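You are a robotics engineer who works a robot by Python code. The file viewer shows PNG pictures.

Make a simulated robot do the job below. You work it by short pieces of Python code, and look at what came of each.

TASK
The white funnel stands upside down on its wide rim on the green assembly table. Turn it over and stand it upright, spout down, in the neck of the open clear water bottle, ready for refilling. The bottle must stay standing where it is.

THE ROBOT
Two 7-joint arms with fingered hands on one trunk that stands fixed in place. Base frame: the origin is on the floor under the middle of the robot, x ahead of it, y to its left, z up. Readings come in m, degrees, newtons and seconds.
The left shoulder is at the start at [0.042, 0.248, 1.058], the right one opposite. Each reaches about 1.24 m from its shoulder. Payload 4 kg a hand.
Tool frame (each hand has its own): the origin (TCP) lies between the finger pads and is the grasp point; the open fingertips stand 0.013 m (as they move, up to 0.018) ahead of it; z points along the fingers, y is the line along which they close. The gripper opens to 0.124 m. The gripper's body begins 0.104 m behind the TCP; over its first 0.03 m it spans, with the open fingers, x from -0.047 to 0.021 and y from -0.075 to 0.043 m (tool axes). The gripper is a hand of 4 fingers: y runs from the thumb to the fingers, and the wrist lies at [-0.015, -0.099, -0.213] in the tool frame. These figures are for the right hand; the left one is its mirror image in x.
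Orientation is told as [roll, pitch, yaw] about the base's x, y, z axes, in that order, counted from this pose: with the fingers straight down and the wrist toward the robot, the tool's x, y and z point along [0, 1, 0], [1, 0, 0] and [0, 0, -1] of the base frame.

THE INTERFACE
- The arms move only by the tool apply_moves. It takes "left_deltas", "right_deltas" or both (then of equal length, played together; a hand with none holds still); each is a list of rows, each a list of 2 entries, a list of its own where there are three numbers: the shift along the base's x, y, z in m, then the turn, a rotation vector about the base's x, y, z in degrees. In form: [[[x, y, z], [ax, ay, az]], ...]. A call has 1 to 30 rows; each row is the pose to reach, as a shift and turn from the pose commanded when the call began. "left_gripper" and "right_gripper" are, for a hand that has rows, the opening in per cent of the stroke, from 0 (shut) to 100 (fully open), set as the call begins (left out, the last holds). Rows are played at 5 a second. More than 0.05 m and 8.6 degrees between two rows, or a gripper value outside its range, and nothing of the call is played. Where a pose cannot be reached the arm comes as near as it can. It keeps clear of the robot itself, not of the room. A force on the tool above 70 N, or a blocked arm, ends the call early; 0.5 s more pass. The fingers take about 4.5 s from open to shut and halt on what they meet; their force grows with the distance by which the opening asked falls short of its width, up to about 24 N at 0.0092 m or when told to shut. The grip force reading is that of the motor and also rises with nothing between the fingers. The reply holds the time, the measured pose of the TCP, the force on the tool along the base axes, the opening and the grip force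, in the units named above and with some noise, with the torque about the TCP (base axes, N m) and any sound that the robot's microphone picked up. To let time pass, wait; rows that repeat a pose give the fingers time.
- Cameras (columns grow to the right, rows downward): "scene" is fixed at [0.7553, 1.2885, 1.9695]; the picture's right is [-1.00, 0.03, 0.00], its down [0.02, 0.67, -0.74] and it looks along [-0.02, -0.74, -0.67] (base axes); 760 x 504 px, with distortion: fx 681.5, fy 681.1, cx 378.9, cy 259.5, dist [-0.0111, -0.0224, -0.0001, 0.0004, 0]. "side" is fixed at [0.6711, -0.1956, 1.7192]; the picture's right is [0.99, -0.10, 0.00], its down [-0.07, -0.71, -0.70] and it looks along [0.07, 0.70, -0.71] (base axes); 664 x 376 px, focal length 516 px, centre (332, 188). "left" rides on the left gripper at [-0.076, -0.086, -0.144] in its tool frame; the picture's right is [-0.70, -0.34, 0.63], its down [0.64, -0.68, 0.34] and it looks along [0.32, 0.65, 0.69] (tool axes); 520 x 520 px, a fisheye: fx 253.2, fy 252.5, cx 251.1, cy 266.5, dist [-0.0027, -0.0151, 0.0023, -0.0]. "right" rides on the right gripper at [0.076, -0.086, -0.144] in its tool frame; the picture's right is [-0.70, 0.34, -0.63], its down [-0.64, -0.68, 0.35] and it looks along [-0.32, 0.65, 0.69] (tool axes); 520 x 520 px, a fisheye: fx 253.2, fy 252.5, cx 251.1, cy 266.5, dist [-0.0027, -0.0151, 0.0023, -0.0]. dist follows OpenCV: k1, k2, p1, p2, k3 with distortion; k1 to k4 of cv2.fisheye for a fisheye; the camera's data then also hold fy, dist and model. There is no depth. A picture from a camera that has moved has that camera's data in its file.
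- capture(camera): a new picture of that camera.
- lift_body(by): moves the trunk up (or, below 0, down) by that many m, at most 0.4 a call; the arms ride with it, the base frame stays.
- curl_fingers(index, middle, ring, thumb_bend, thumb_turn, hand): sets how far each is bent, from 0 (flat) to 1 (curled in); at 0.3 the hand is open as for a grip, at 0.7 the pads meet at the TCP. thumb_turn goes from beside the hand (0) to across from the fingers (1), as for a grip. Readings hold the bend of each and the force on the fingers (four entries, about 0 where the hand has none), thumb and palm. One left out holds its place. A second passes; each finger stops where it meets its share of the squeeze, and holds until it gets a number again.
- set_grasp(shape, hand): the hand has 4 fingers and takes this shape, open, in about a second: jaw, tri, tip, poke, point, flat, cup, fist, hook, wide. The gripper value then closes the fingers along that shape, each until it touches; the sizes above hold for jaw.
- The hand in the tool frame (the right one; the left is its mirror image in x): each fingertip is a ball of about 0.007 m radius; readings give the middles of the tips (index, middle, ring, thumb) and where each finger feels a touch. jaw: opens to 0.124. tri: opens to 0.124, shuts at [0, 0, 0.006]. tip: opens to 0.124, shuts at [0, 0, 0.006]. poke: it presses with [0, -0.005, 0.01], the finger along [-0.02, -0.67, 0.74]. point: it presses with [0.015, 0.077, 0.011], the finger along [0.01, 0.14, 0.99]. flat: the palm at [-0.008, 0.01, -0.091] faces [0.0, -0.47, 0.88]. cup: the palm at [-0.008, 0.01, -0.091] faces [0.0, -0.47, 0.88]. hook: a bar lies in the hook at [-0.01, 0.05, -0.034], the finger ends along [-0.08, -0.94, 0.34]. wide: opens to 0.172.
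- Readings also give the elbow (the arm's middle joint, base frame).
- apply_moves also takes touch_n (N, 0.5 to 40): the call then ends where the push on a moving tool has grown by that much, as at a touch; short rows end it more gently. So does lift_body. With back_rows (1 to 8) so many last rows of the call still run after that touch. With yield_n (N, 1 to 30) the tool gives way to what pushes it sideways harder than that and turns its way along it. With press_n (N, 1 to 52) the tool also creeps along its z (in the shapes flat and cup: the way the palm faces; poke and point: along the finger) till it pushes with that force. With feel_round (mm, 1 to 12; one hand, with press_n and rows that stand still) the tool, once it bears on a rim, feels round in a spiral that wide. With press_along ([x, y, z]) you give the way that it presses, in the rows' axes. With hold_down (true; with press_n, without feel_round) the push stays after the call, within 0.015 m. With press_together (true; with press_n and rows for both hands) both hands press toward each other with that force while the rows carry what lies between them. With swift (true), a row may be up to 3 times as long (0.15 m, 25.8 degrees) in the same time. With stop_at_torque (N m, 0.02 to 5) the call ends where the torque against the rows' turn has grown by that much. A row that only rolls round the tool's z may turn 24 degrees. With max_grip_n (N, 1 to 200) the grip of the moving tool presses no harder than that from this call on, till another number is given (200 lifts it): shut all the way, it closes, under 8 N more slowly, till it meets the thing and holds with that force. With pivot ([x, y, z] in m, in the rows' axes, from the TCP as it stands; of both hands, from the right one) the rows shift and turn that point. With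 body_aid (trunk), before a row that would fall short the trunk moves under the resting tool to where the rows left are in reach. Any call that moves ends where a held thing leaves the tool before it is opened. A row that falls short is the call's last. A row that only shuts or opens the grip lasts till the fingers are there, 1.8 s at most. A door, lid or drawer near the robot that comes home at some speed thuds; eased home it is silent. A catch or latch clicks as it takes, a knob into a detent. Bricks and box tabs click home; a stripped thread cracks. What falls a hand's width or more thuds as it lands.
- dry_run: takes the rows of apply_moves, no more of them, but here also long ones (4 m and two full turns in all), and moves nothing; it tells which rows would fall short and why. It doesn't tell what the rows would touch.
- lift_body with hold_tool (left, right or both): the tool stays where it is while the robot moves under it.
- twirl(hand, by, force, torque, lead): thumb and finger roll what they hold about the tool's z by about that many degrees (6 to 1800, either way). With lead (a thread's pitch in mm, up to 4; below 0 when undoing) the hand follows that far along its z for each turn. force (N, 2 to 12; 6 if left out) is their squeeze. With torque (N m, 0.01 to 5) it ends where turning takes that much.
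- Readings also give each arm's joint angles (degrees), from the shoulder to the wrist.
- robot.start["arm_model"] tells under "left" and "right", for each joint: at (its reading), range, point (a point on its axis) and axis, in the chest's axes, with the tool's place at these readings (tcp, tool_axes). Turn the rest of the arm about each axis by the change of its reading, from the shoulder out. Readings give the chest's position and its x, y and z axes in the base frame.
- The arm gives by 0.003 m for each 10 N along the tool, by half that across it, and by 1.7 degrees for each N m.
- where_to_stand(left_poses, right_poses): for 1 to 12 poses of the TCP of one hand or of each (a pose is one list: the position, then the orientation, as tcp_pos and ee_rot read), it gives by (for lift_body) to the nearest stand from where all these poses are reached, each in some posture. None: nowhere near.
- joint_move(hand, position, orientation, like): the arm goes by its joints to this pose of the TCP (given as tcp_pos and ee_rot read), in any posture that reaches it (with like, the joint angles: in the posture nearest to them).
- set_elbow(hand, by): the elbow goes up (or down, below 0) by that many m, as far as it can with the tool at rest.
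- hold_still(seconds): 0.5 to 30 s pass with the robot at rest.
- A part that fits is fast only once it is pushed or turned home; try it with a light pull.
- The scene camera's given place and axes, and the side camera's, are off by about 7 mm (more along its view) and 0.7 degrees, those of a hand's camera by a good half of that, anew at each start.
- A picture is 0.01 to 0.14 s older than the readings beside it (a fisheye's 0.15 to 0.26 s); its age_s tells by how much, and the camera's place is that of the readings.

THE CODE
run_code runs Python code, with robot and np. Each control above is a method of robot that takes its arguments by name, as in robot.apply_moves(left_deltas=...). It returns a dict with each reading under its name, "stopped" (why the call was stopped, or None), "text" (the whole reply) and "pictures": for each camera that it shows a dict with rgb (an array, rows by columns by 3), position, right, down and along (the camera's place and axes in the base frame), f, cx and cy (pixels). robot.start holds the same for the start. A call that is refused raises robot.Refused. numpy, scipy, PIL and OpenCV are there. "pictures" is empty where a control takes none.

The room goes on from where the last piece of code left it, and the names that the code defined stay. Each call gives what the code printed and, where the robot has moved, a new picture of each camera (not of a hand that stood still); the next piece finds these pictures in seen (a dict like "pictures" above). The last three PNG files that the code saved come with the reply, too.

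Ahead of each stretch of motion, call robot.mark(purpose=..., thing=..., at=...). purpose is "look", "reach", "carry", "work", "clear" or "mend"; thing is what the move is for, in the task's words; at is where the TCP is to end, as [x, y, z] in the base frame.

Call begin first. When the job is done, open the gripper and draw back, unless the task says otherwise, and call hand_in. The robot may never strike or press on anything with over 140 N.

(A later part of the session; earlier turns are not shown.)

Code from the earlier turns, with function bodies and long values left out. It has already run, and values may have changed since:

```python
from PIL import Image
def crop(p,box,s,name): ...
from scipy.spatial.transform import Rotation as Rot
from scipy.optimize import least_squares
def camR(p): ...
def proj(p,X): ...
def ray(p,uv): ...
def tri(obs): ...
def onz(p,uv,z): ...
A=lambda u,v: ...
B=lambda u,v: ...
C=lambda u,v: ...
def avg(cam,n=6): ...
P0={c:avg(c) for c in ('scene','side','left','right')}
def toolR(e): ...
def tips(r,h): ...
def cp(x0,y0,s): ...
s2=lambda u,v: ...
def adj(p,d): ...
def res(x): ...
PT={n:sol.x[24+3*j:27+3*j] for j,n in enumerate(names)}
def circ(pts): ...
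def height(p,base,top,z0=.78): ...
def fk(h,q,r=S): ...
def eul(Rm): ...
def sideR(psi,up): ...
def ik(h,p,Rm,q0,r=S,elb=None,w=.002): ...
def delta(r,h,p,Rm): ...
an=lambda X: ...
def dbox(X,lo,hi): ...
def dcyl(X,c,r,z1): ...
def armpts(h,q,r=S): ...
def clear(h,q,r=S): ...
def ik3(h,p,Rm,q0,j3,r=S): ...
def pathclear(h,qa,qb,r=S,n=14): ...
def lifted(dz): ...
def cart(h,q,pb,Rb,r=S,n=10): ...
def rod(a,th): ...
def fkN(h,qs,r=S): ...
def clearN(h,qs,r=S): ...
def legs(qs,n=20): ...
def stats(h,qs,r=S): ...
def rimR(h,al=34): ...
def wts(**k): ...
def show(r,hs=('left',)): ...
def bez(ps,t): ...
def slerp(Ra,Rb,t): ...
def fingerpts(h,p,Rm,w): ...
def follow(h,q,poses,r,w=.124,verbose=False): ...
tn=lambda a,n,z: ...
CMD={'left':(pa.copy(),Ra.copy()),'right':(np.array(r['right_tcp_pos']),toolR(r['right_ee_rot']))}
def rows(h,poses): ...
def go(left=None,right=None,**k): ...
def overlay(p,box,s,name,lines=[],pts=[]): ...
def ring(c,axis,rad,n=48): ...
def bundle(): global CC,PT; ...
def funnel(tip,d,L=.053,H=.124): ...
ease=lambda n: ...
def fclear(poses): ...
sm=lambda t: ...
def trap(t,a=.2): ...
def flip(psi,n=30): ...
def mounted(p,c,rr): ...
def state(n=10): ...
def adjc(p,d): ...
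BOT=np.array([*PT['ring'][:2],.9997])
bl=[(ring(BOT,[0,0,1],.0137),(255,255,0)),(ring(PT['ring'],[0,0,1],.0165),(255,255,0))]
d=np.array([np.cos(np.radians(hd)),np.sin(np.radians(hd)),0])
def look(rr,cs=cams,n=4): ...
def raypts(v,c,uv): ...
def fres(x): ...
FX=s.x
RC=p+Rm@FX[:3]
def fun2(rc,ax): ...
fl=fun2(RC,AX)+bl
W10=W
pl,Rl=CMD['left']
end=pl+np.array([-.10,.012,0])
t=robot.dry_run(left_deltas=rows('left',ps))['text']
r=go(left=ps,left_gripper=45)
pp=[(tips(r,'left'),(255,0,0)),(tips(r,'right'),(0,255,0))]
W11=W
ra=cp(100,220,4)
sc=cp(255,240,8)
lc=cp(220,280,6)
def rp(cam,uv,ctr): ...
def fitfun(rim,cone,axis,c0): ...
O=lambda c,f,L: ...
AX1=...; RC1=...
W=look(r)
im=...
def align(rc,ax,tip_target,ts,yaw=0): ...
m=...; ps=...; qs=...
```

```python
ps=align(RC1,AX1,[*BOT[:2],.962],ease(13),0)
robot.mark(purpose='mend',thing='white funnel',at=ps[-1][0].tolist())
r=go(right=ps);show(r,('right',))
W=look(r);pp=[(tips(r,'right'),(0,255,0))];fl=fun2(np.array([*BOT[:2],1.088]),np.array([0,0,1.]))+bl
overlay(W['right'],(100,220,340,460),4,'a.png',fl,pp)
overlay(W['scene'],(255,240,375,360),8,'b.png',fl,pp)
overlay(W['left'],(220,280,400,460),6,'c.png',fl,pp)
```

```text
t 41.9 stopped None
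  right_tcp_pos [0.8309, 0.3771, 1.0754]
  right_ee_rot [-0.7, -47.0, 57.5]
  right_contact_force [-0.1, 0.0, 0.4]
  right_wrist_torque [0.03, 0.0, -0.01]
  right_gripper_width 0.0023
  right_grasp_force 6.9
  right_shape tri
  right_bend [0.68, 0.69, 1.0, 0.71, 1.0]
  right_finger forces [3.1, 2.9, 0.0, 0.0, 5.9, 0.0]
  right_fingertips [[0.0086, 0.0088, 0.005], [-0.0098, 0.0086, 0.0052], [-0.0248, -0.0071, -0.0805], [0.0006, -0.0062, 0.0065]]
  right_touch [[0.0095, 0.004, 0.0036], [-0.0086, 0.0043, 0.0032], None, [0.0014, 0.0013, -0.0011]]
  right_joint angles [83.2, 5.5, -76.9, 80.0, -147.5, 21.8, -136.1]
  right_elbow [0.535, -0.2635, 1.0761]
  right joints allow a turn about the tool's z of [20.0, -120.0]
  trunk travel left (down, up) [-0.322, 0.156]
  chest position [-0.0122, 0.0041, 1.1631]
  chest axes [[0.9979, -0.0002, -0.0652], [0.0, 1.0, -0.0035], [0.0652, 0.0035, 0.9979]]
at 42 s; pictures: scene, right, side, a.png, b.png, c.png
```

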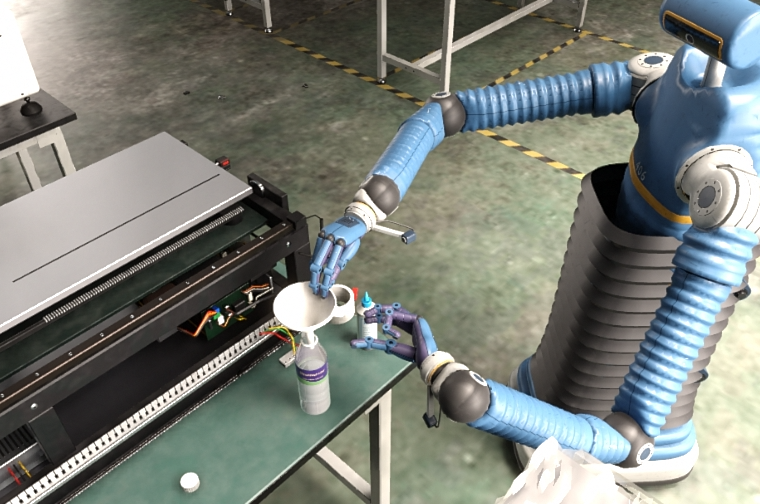

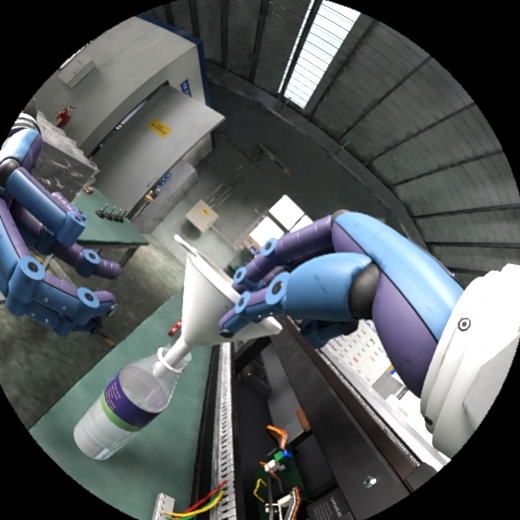

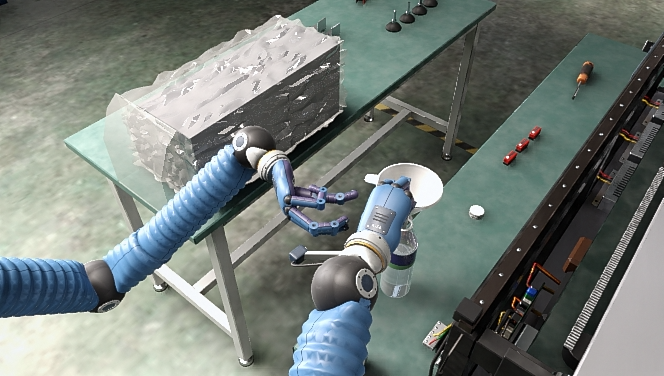

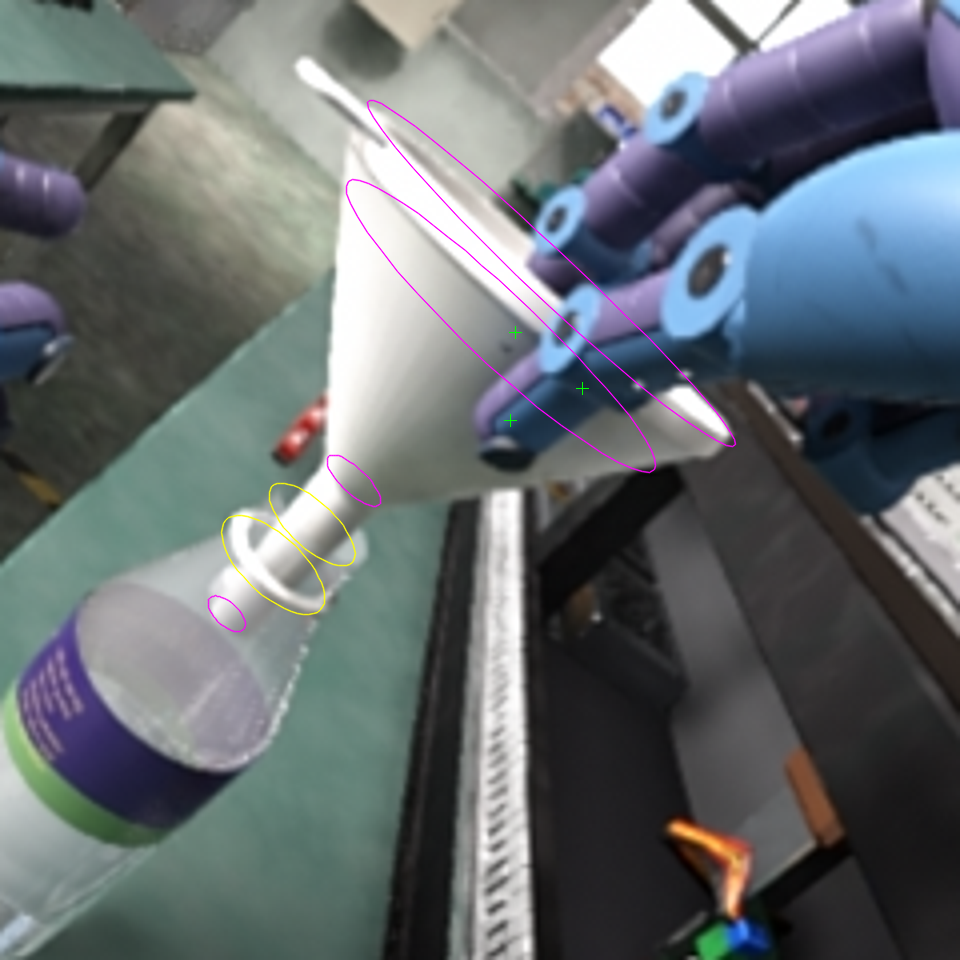

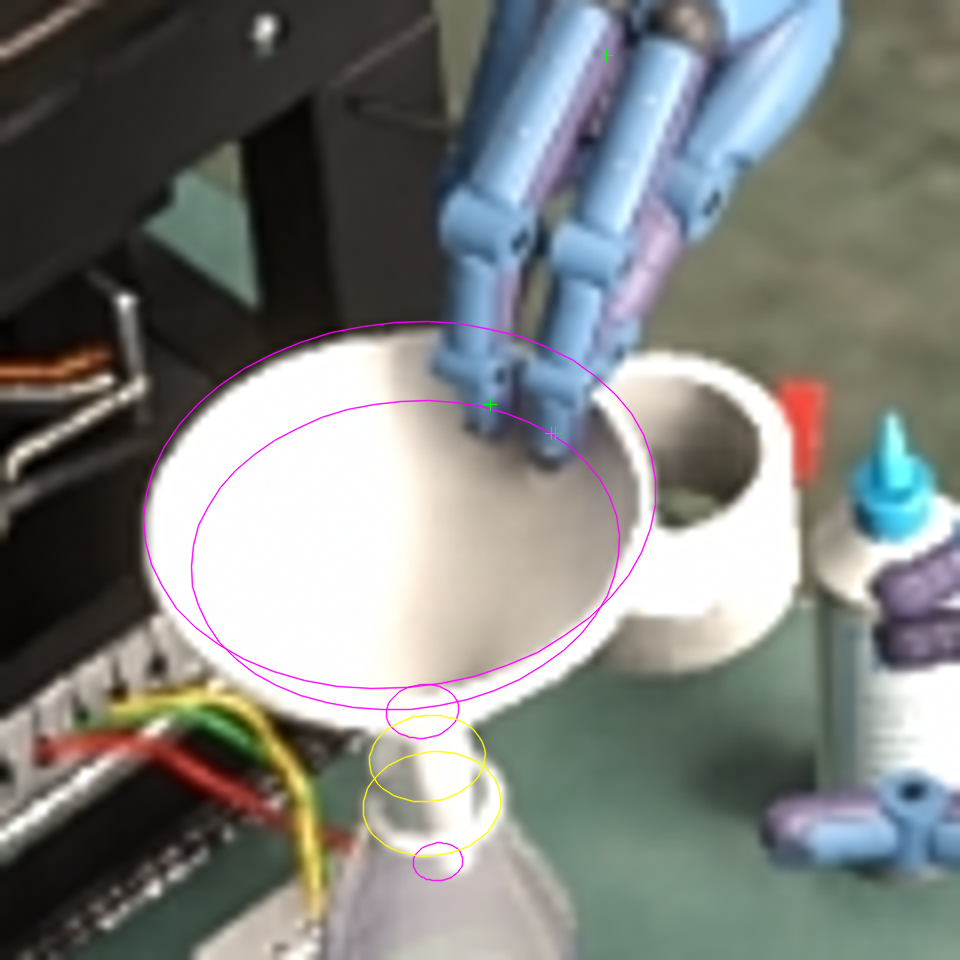

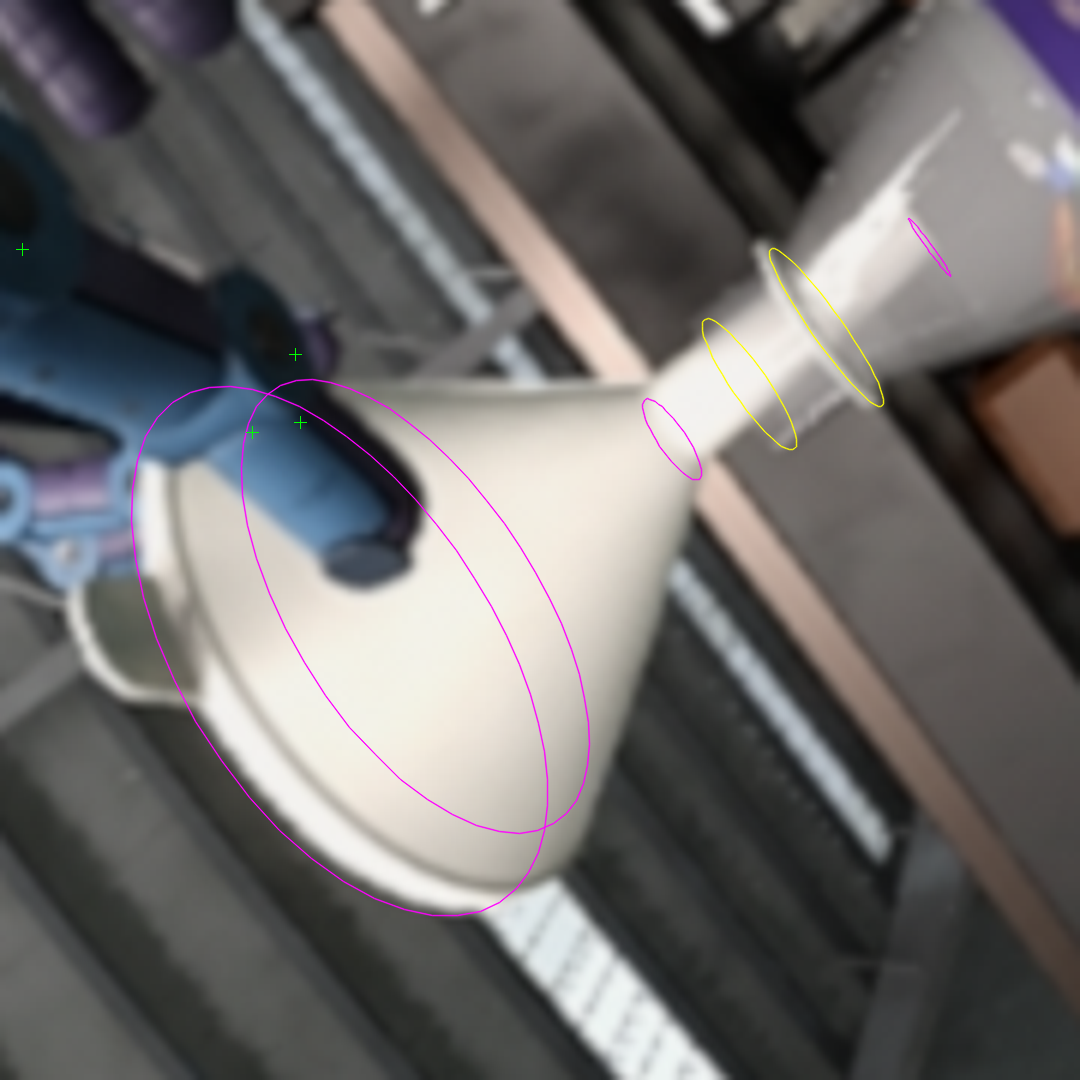

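```python
W12=W;R12=r
print('ring',tri([(W['right'],ra(279,560)),(W['left'],lc(814,325)),(W['scene'],sc(435,803))]),PT['ring'])
RC2,AX2=fitfun(O('scene',sc,[(400,330),(280,357),(180,432),(143,540),(185,645),(300,712),(400,730),(540,692),(645,450)])+O('left',lc,[(140,520),(240,775),(340,867),(470,913),(550,890)])+O('right',ra,[(440,158),(500,205),(733,435)]),
 O('right',ra,[(342,200),(332,300),(326,420),(400,503),(470,496),(600,476),(680,462)])+O('left',lc,[(420,381),(600,383),(685,525),(642,670),(597,800)]),
 O('left',lc,[(695,410),(735,376)])+O('right',ra,[(335,500),(232,600)]),RC)
fl=fun2(RC2,AX2)+bl
overlay(W['side'],(355,150,465,260),9,'a.png',fl,pp)
overlay(W['left'],(315,300,390,370),14,'b.png')
im=np.hstack([np.array(Image.fromarray(x['rgb'].astype(np.uint8)).crop((288,320,342,422)).resize((486,918),Image.BICUBIC)) for x in(P0['scene'],W['scene'])]);Image.fromarray(im).save('c.png')
```

```text
ring (array([0.8618, 0.4192, 0.9849]), [array([-0.9,  0.1]), array([0.6, 0.6]), array([-0.1, -0.6])]) [0.8626 0.4195 0.9834]
res [-0.6  0.1  0.3 -0.2 -0.5 -0.1  2.2  2.7  0.2 -0.7  0.2 -0.1 -0.5  0.6  0.9  2.1  1.4 -0.7 -0.3 -0.6 -0.6  0.   0.1  0.1  1.7  1.3  0.   0.6  0.7  0.1  0.4
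  0.3 -1.6]
rim [0.8632 0.4215 1.0868] axis [0.0279 0.0385 0.9989] tilt 2.7259625105233374 dir 54.107275138705845 tip [0.8597 0.4167 0.9609]
at 42 s; pictures: a.png, b.png, c.png
```

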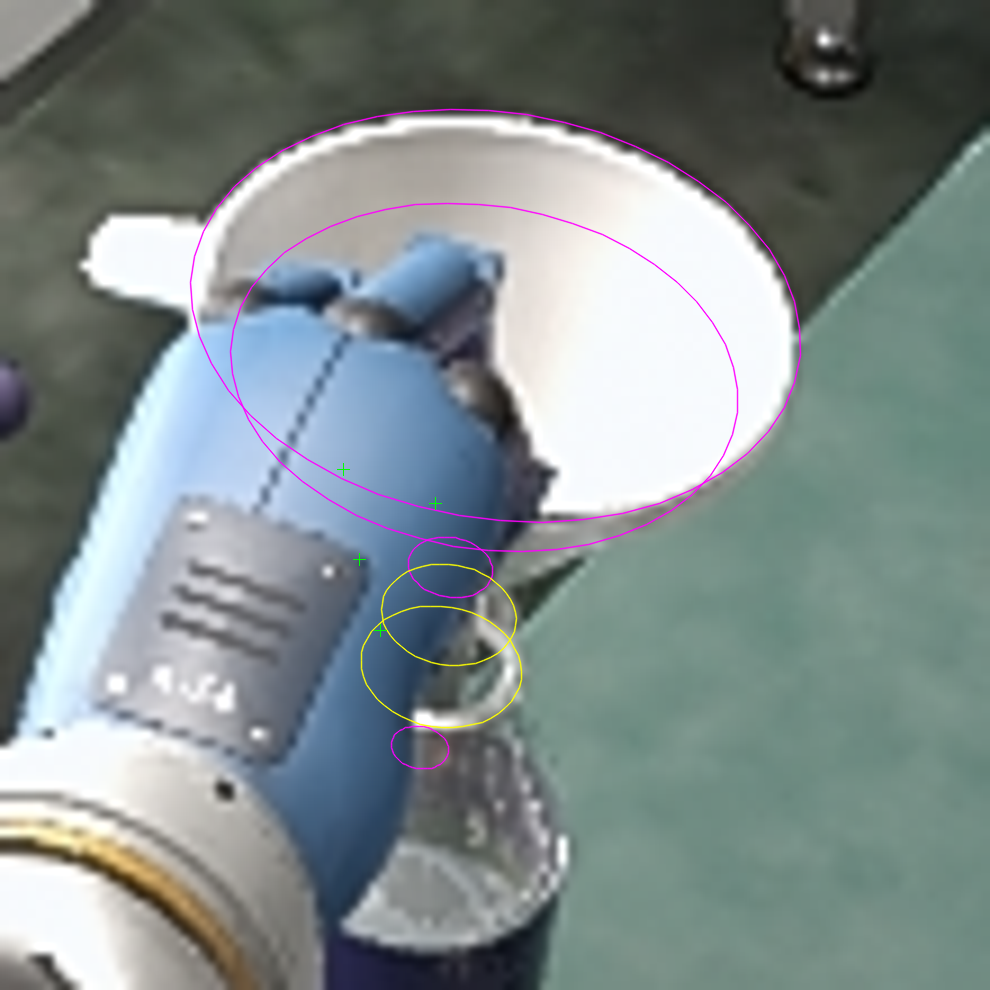

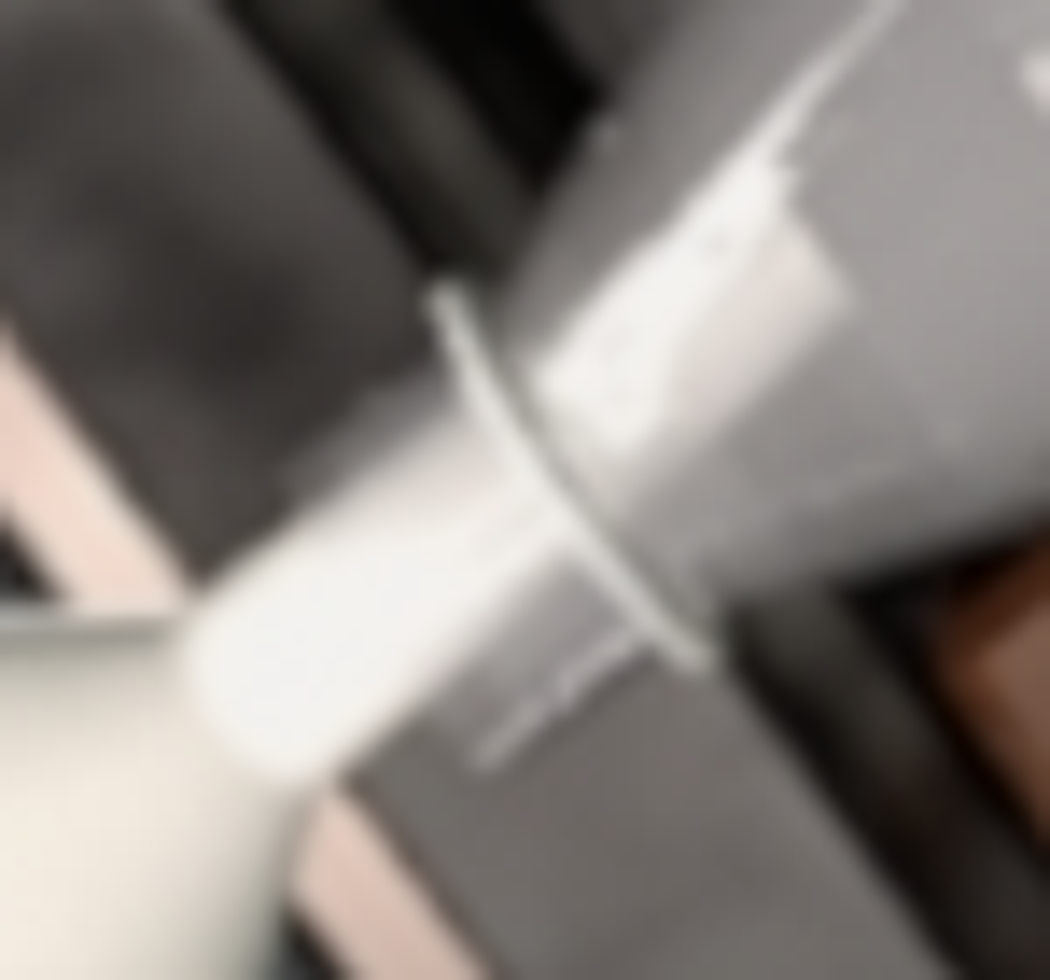

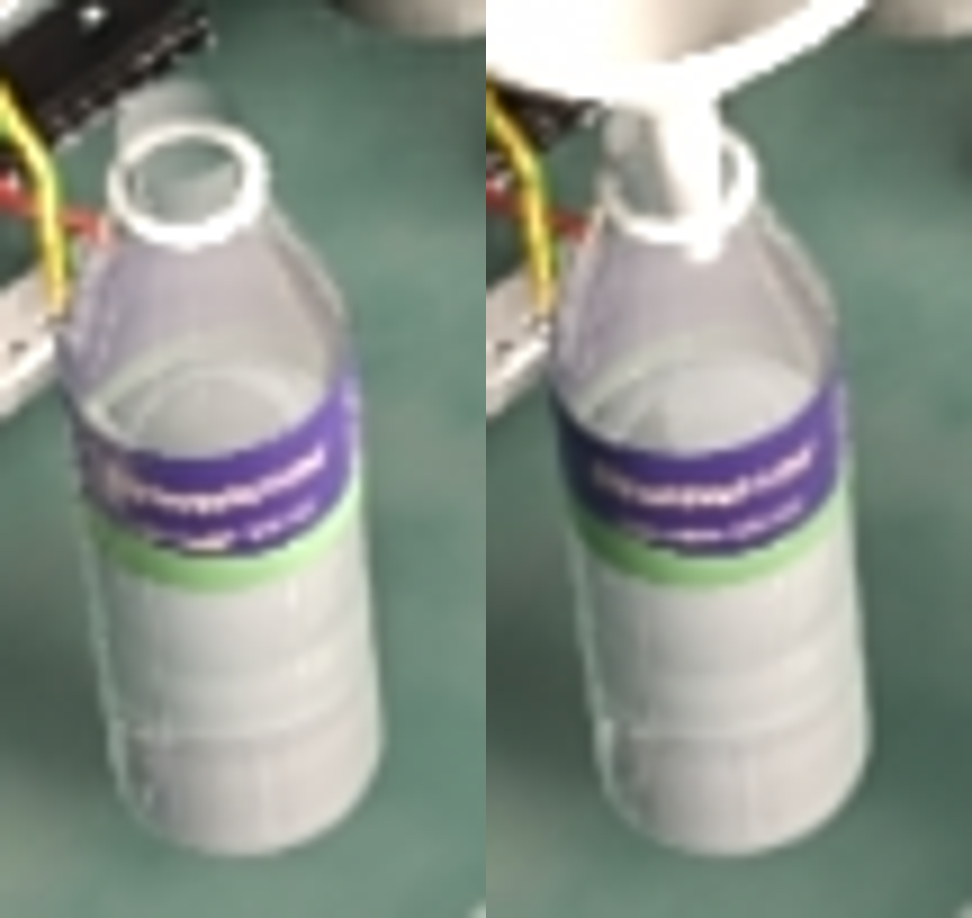

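```python
tip=RC2-AX2*.126
ps=align(RC2,AX2,[BOT[0]+.0003,BOT[1]+.0006,tip[2]-.0145],ease(9),0)
t=robot.dry_run(right_deltas=rows('right',ps))['text'];assert 'every row is in reach' in t,t
robot.mark(purpose='carry',thing='white funnel',at=ps[-1][0].tolist())
r=go(right=ps);show(r,('right',));print(ps[-1][0])
W=look(r);pp=[(tips(r,'right'),(0,255,0))];fl=fun2(np.array([*BOT[:2],1.0715]),np.array([0,0,1.]))+bl
overlay(W['right'],(100,220,340,460),4,'a.png',fl,pp)
overlay(W['left'],(315,300,390,370),14,'b.png')
overlay(W['left'],(220,280,400,460),6,'c.png',fl,pp)
```

```text
t 43.7 stopped None
  right_tcp_pos [0.8318, 0.3777, 1.0569]
  right_ee_rot [-0.9, -49.8, 57.6]
  right_contact_force [0.3, 0.4, 0.5]
  right_wrist_torque [-0.03, 0.01, -0.01]
  right_gripper_width 0.0022
  right_grasp_force 7.2
  right_shape tri
  right_bend [0.68, 0.69, 1.0, 0.71, 1.0]
  right_finger forces [3.3, 2.8, 0.0, 0.0, 6.0, 0.0]
  right_fingertips [[0.0086, 0.0088, 0.005], [-0.0098, 0.0086, 0.0052], [-0.0248, -0.0071, -0.0805], [0.0006, -0.0062, 0.0065]]
  right_touch [[0.0099, 0.0032, 0.0041], [-0.0092, 0.0041, 0.0032], None, [0.0011, 0.0023, -0.0002]]
  right_joint angles [78.9, 5.3, -74.1, 80.3, -152.8, 20.3, -136.0]
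  right_elbow [0.5286, -0.2616, 1.0444]
  right joints allow a turn about the tool's z of [20.0, -120.0]
  trunk travel left (down, up) [-0.322, 0.156]
  chest position [-0.0102, 0.0044, 1.1636]
  chest axes [[0.9979, -0.0002, -0.0652], [0.0, 1.0, -0.0034], [0.0652, 0.0034, 0.9979]]
[0.8335 0.378  1.0553]
at 44 s; pictures: scene, right, side, a.png, b.png, c.png
```

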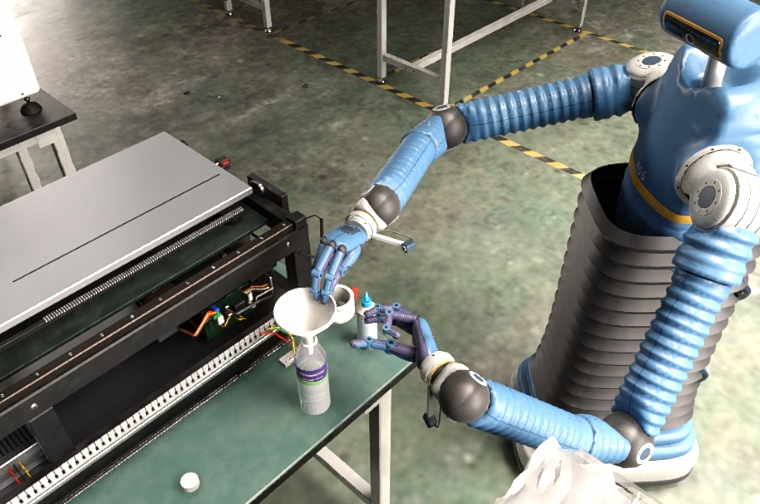

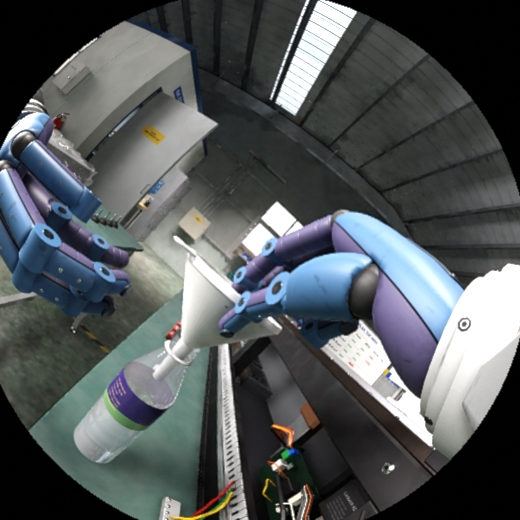

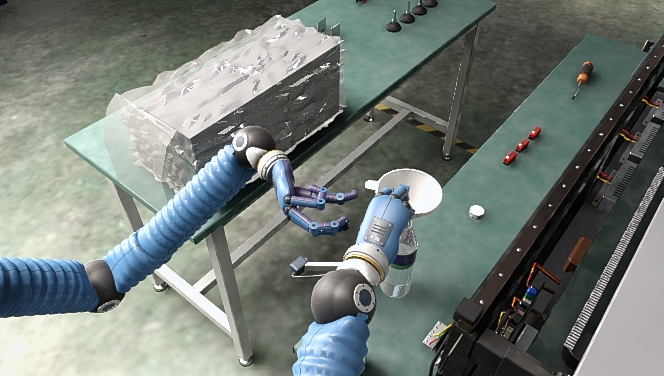

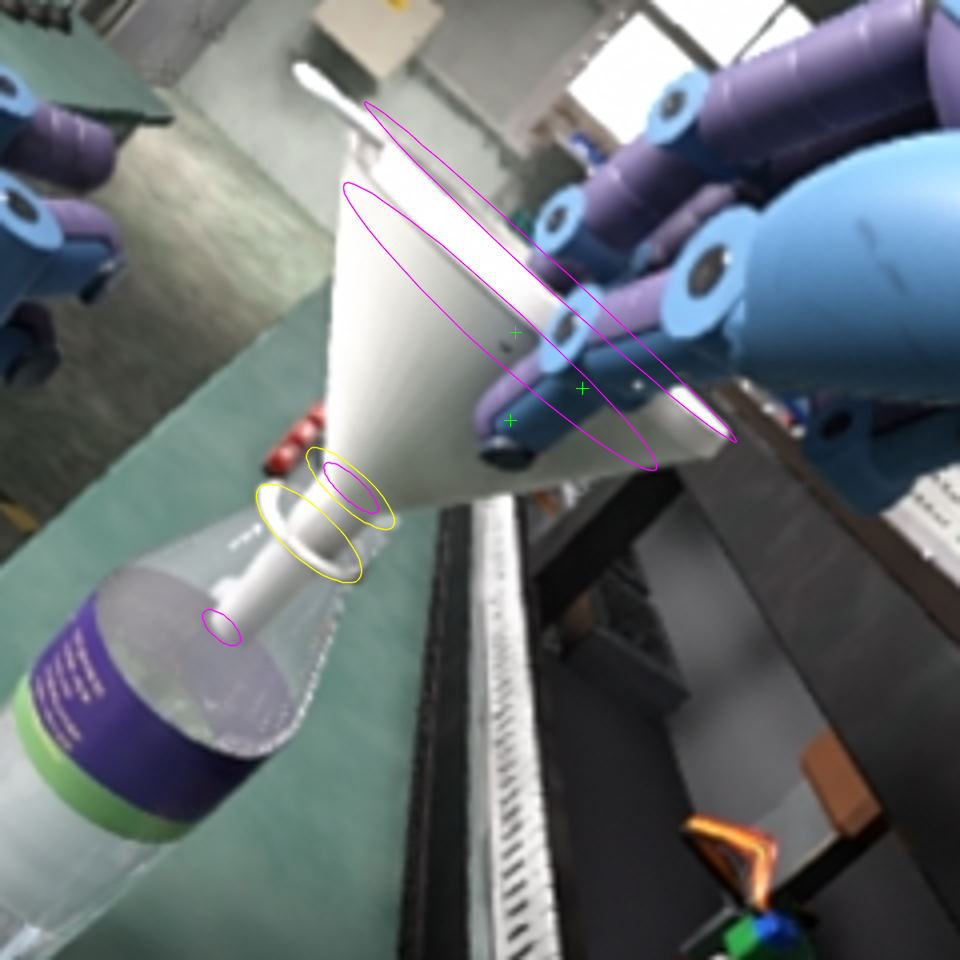

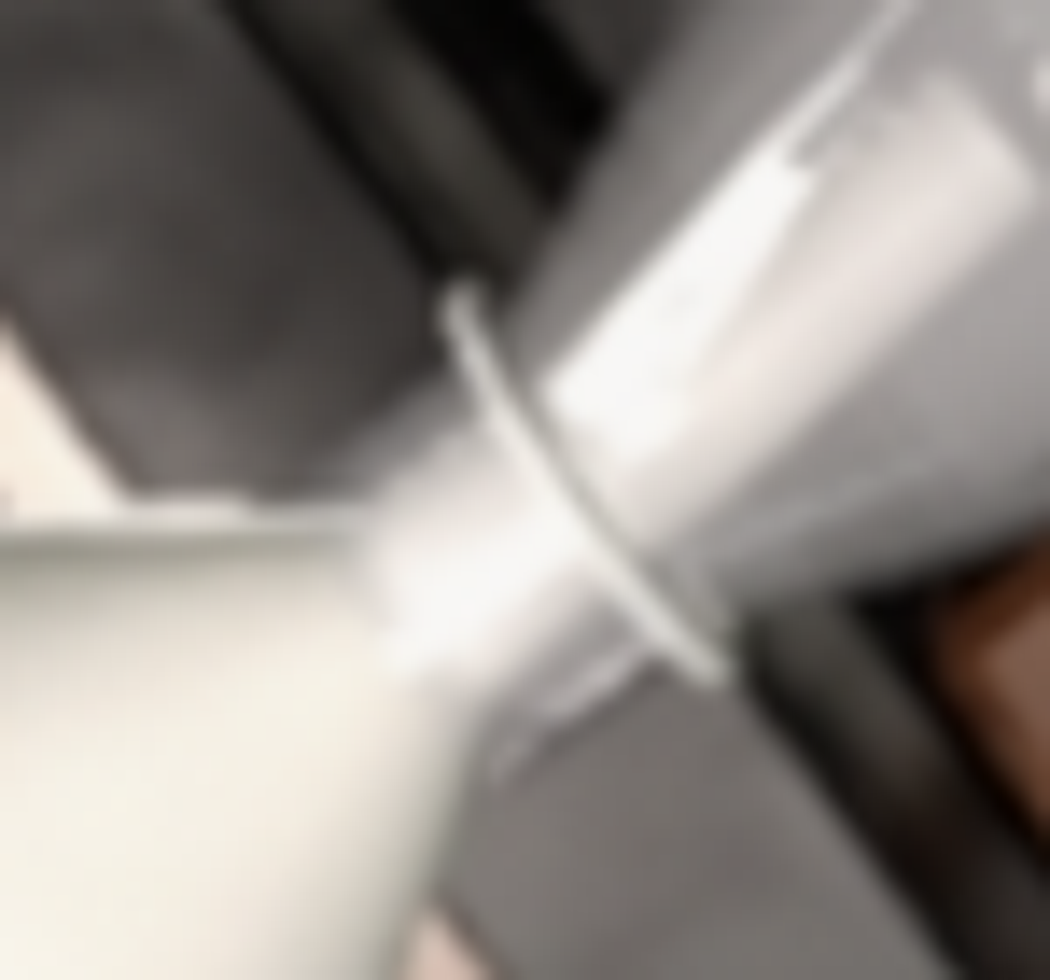

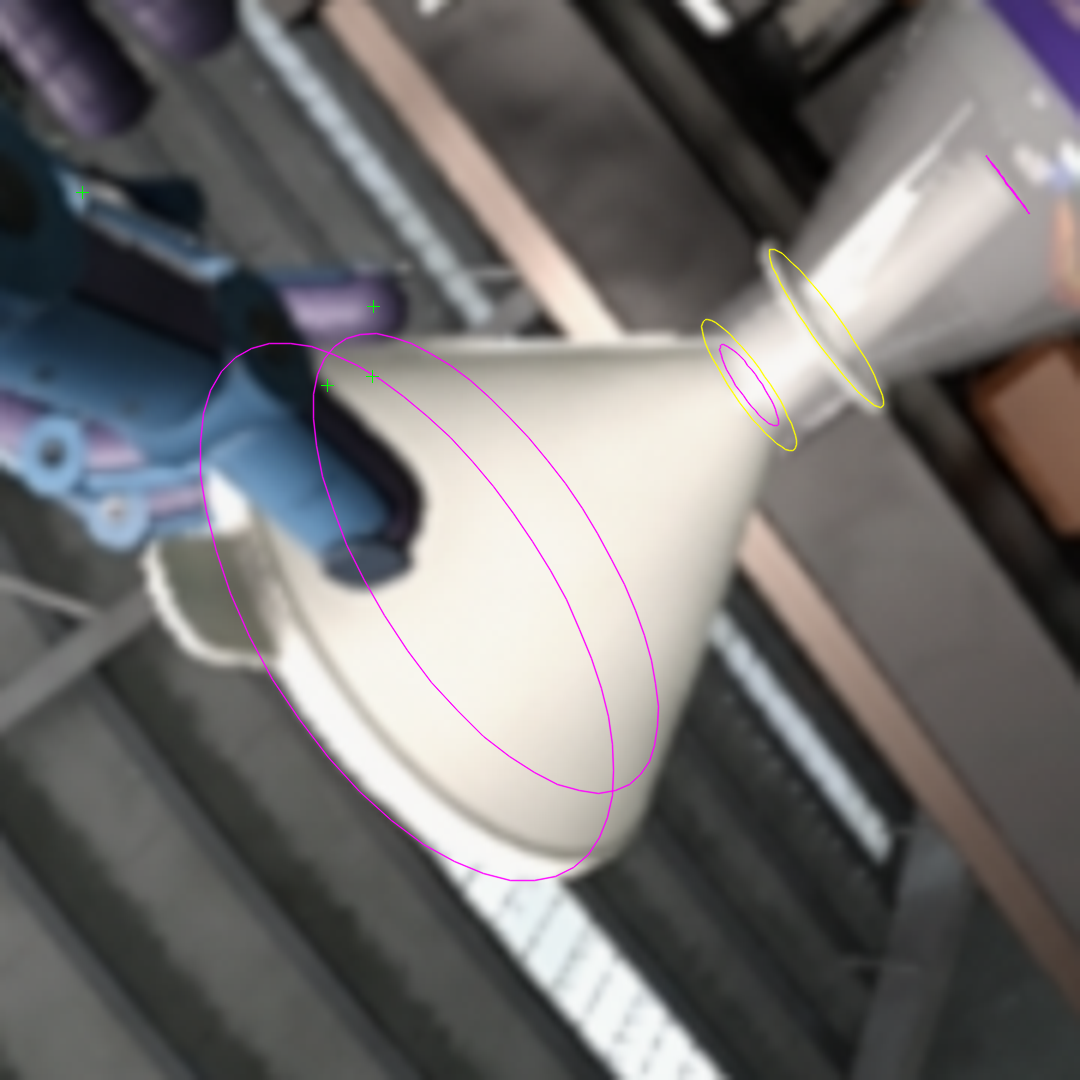

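```python
W13=W;R13=r
pc,Rc=CMD['right'];out=-d*np.sin(np.radians(42))+np.array([0,0,np.cos(np.radians(42))]);ENDR=pc+out*.13
robot.mark(purpose='clear',thing='white funnel',at=ENDR.tolist())
r=go(right=[CMD['right']],right_gripper=30);show(r,('right',))
W=look(r);pp=[(tips(r,'right'),(0,255,0))]
overlay(W['right'],(100,220,340,460),4,'a.png',fl,pp)
overlay(W['scene'],(255,250,375,370),8,'b.png',fl,pp)
overlay(W['left'],(220,280,400,460),6,'c.png',fl,pp)
```

```text
t 45.4 stopped None
  right_tcp_pos [0.8318, 0.3779, 1.0566]
  right_ee_rot [-0.9, -49.8, 57.6]
  right_contact_force [0.1, 0.1, -0.5]
  right_mean force [-0.24, -0.23, 0.33]
  right_wrist_torque [0.01, -0.02, -0.02]
  right_gripper_width 0.0358
  right_grasp_force 0.0
  right_shape tri
  right_bend [0.58, 0.58, 0.95, 0.59, 1.0]
  right_finger forces [0.0, 0.1, 0.1, 0.0, 0.0, 0.0]
  right_fingertips [[0.0093, 0.0252, 0.0043], [-0.009, 0.0255, 0.0052], [-0.0238, -0.0105, -0.0664], [-0.0003, -0.0259, 0.0067]]
  right_joint angles [79.0, 5.3, -74.2, 80.3, -152.8, 20.3, -136.0]
  right_elbow [0.5295, -0.2614, 1.0424]
  right joints allow a turn about the tool's z of [20.0, -120.0]
  trunk travel left (down, up) [-0.322, 0.156]
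  chest position [-0.0102, 0.0044, 1.1636]
  chest axes [[0.9979, -0.0002, -0.0652], [0.0, 1.0, -0.0035], [0.0652, 0.0034, 0.9979]]
at 45 s; pictures: scene, right, side, a.png, b.png, c.png
```

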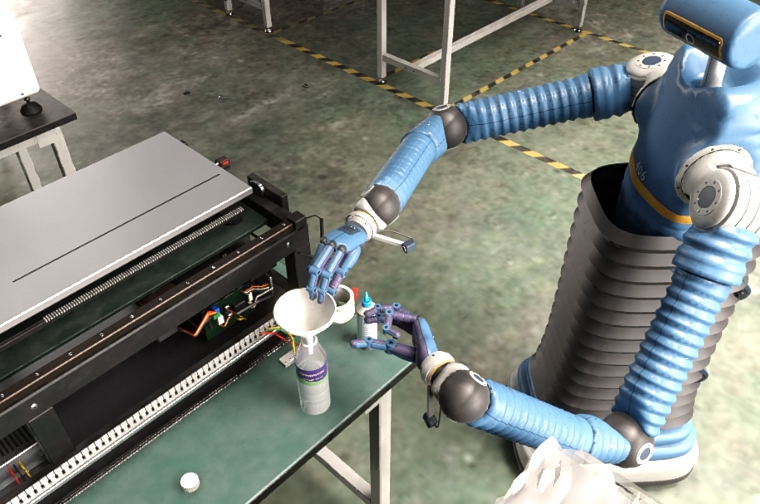

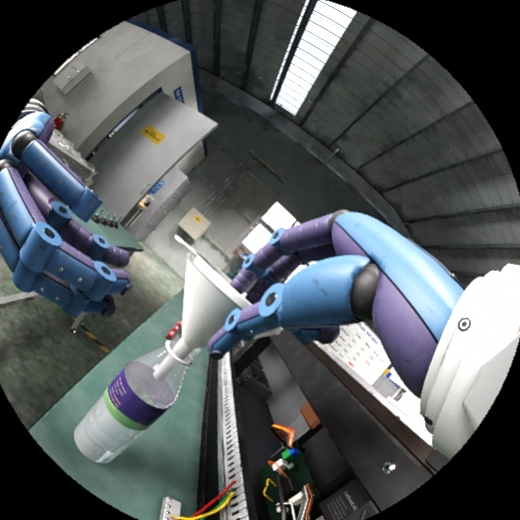

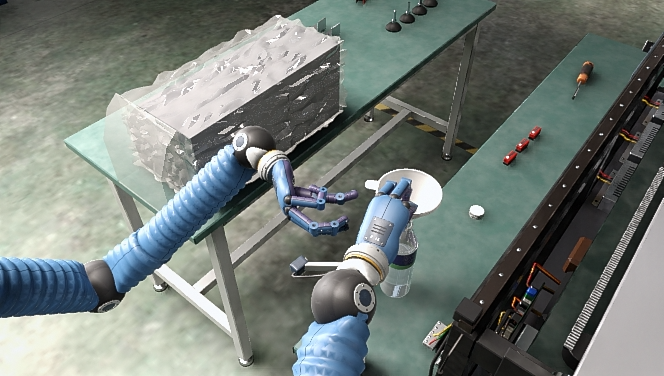

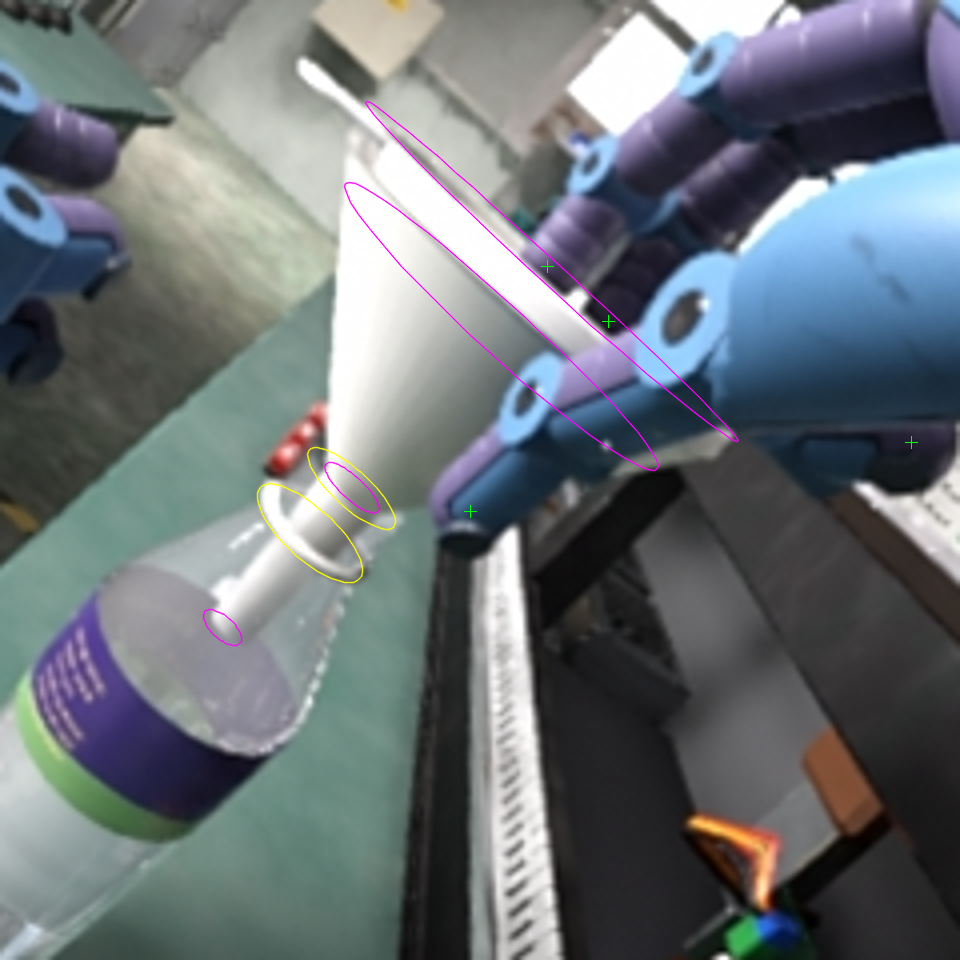

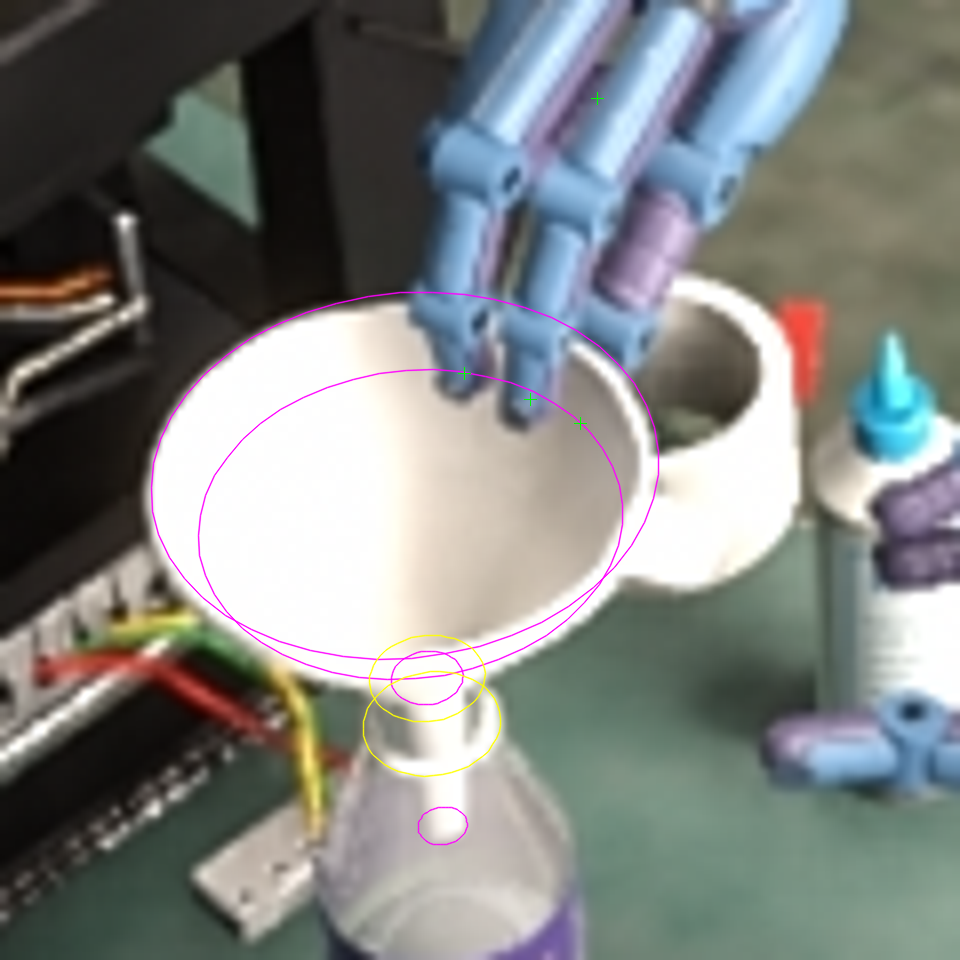

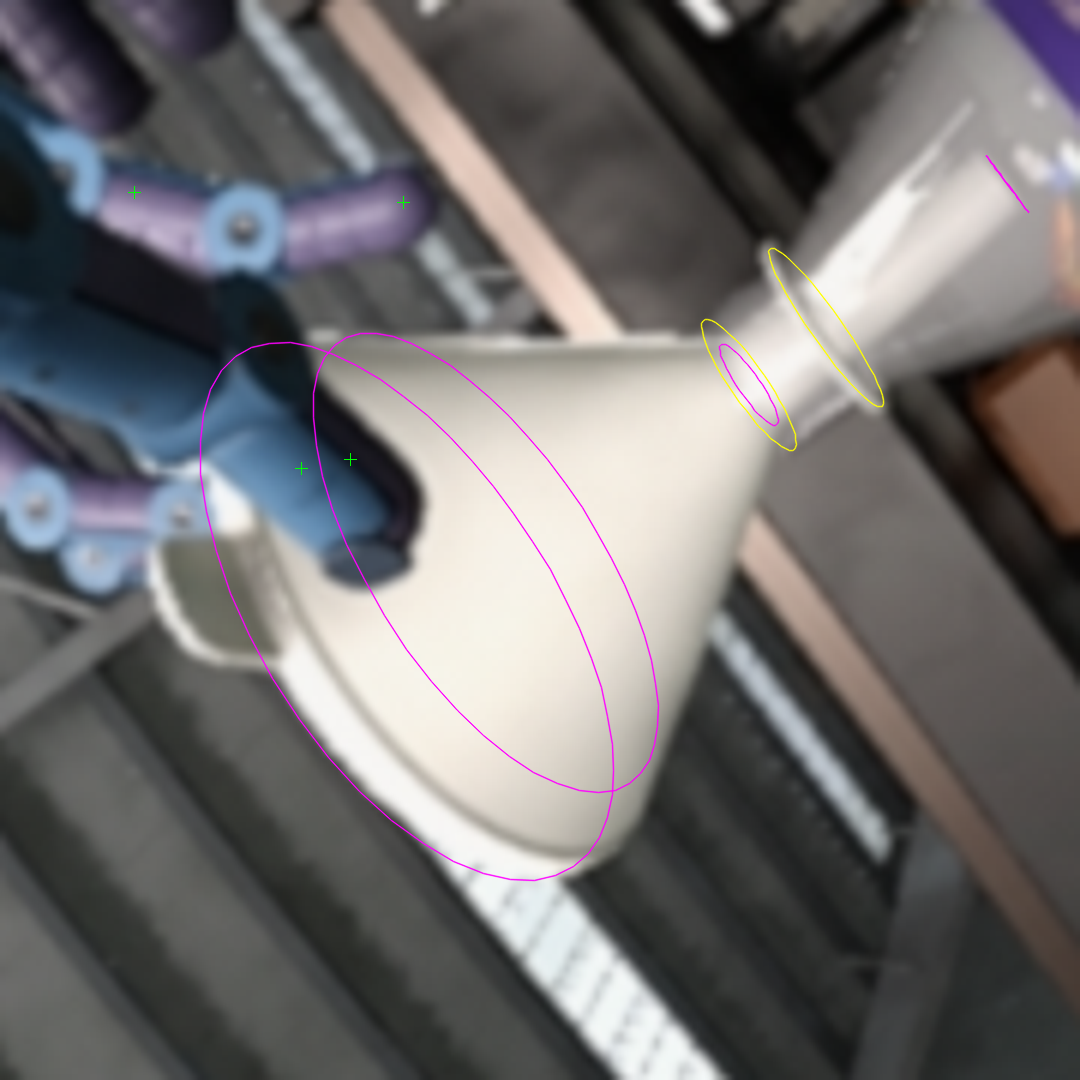

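```python
pl,Rl=CMD['left'];ENDL=pl+np.array([-.065,-.015,0]);ENDR=pc+out*.16
pr_=[(pc+(ENDR-pc)*t,Rc) for t in ease(10)];pl_=[(pl+(ENDL-pl)*t,Rl) for t in ease(10)]
ml,ql=follow('left',np.array(r['left_joint angles']),pl_,r);mr,qr_=follow('right',np.array(r['right_joint angles']),pr_,r,w=.04);print(ml,mr,qr_[-1])
t=robot.dry_run(left_deltas=rows('left',pl_),right_deltas=rows('right',pr_))['text'];assert 'every row is in reach' in t and min(ml['t2'],ml['box'],mr['mach'])>.03,t
robot.mark(purpose='clear',thing='white funnel',at=ENDR.tolist())
r=go(left=pl_,right=pr_,left_gripper=80,right_gripper=75);show(r,('left','right'))
W=look(r)
overlay(W['side'],(340,155,470,305),7,'a.png',fl)
im=np.hstack([np.array(Image.fromarray(x['rgb'].astype(np.uint8)).crop((265,275,395,425)).resize((520,600),Image.BICUBIC)) for x in(P0['scene'],W['scene'])]);Image.fromarray(im).save('b.png')
overlay(W['left'],(240,190,520,470),4,'c.png',fl)
```

```text
{'t1': 0.225, 't2': 0.053, 'box': 0.044, 'flap': 0.029, 'mach': 0.288, 'bottle': 0.138, 'glue': 0.162, 'f_bottle': 0.088, 'f_glue': 0.099, 'f_mach': 0.215, 'f_t1': 0.213} {'t1': 0.283, 't2': 0.481, 'box': 0.433, 'flap': 0.457, 'mach': 0.08, 'bottle': 0.115, 'glue': 0.127, 'f_bottle': 0.051, 'f_glue': 0.127, 'f_mach': 0.119, 'f_t1': 0.243} [  85.8674   15.7128  -72.264    95.8626 -145.2726   28.608  -133.9997]
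t 47.8 stopped None
  left_tcp_pos [0.692, 0.4188, 1.0209]
  left_ee_rot [89.9, 0.2, -110.2]
  left_contact_force [0.9, 0.4, -0.3]
  left_wrist_torque [0.02, 0.02, 0.01]
  left_gripper_width 0.1003
  left_grasp_force 0.0
  left_shape tri
  left_bend [0.38, 0.38, 0.95, 0.38, 0.99]
  left_finger forces [0.0, 0.0, 0.0, 0.0, 0.0, 0.0]
  left_fingertips [[-0.0092, 0.0575, 0.0053], [0.0088, 0.0568, 0.0055], [0.0238, -0.0097, -0.0672], [0.0007, -0.058, 0.0032]]
  left_joint angles [17.3, 27.6, 22.5, 113.3, 100.8, -74.3, -133.6]
  left_elbow [0.1657, 0.5013, 0.7311]
  left joints allow a turn about the tool's z of [190.0, -110.0]
  right_tcp_pos [0.7707, 0.2868, 1.1757]
  right_ee_rot [-0.9, -49.8, 57.6]
  right_contact_force [-0.2, -0.4, -0.3]
  right_wrist_torque [-0.02, -0.01, 0.04]
  right_gripper_width 0.092
  right_grasp_force 0.0
  right_shape tri
  right_bend [0.4, 0.4, 0.95, 0.4, 0.99]
  right_finger forces [0.0, 0.0, 0.0, 0.0, 0.1, 0.0]
  right_fingertips [[0.0093, 0.0532, 0.0046], [-0.0073, 0.0526, 0.0041], [-0.0238, -0.0105, -0.0664], [-0.0006, -0.0542, 0.0042]]
  right_joint angles [86.3, 16.2, -72.1, 96.8, -145.0, 29.2, -133.5]
  right_elbow [0.528, -0.3595, 1.1087]
  right joints allow a turn about the tool's z of [290.0, -120.0]
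  trunk travel left (down, up) [-0.322, 0.156]
  chest position [-0.0129, 0.0028, 1.1632]
  chest axes [[0.9979, -0.0001, -0.0648], [0.0, 1.0, -0.0026], [0.0648, 0.0026, 0.9979]]
at 48 s; pictures: scene, right, left, side, a.png, b.png, c.png
```

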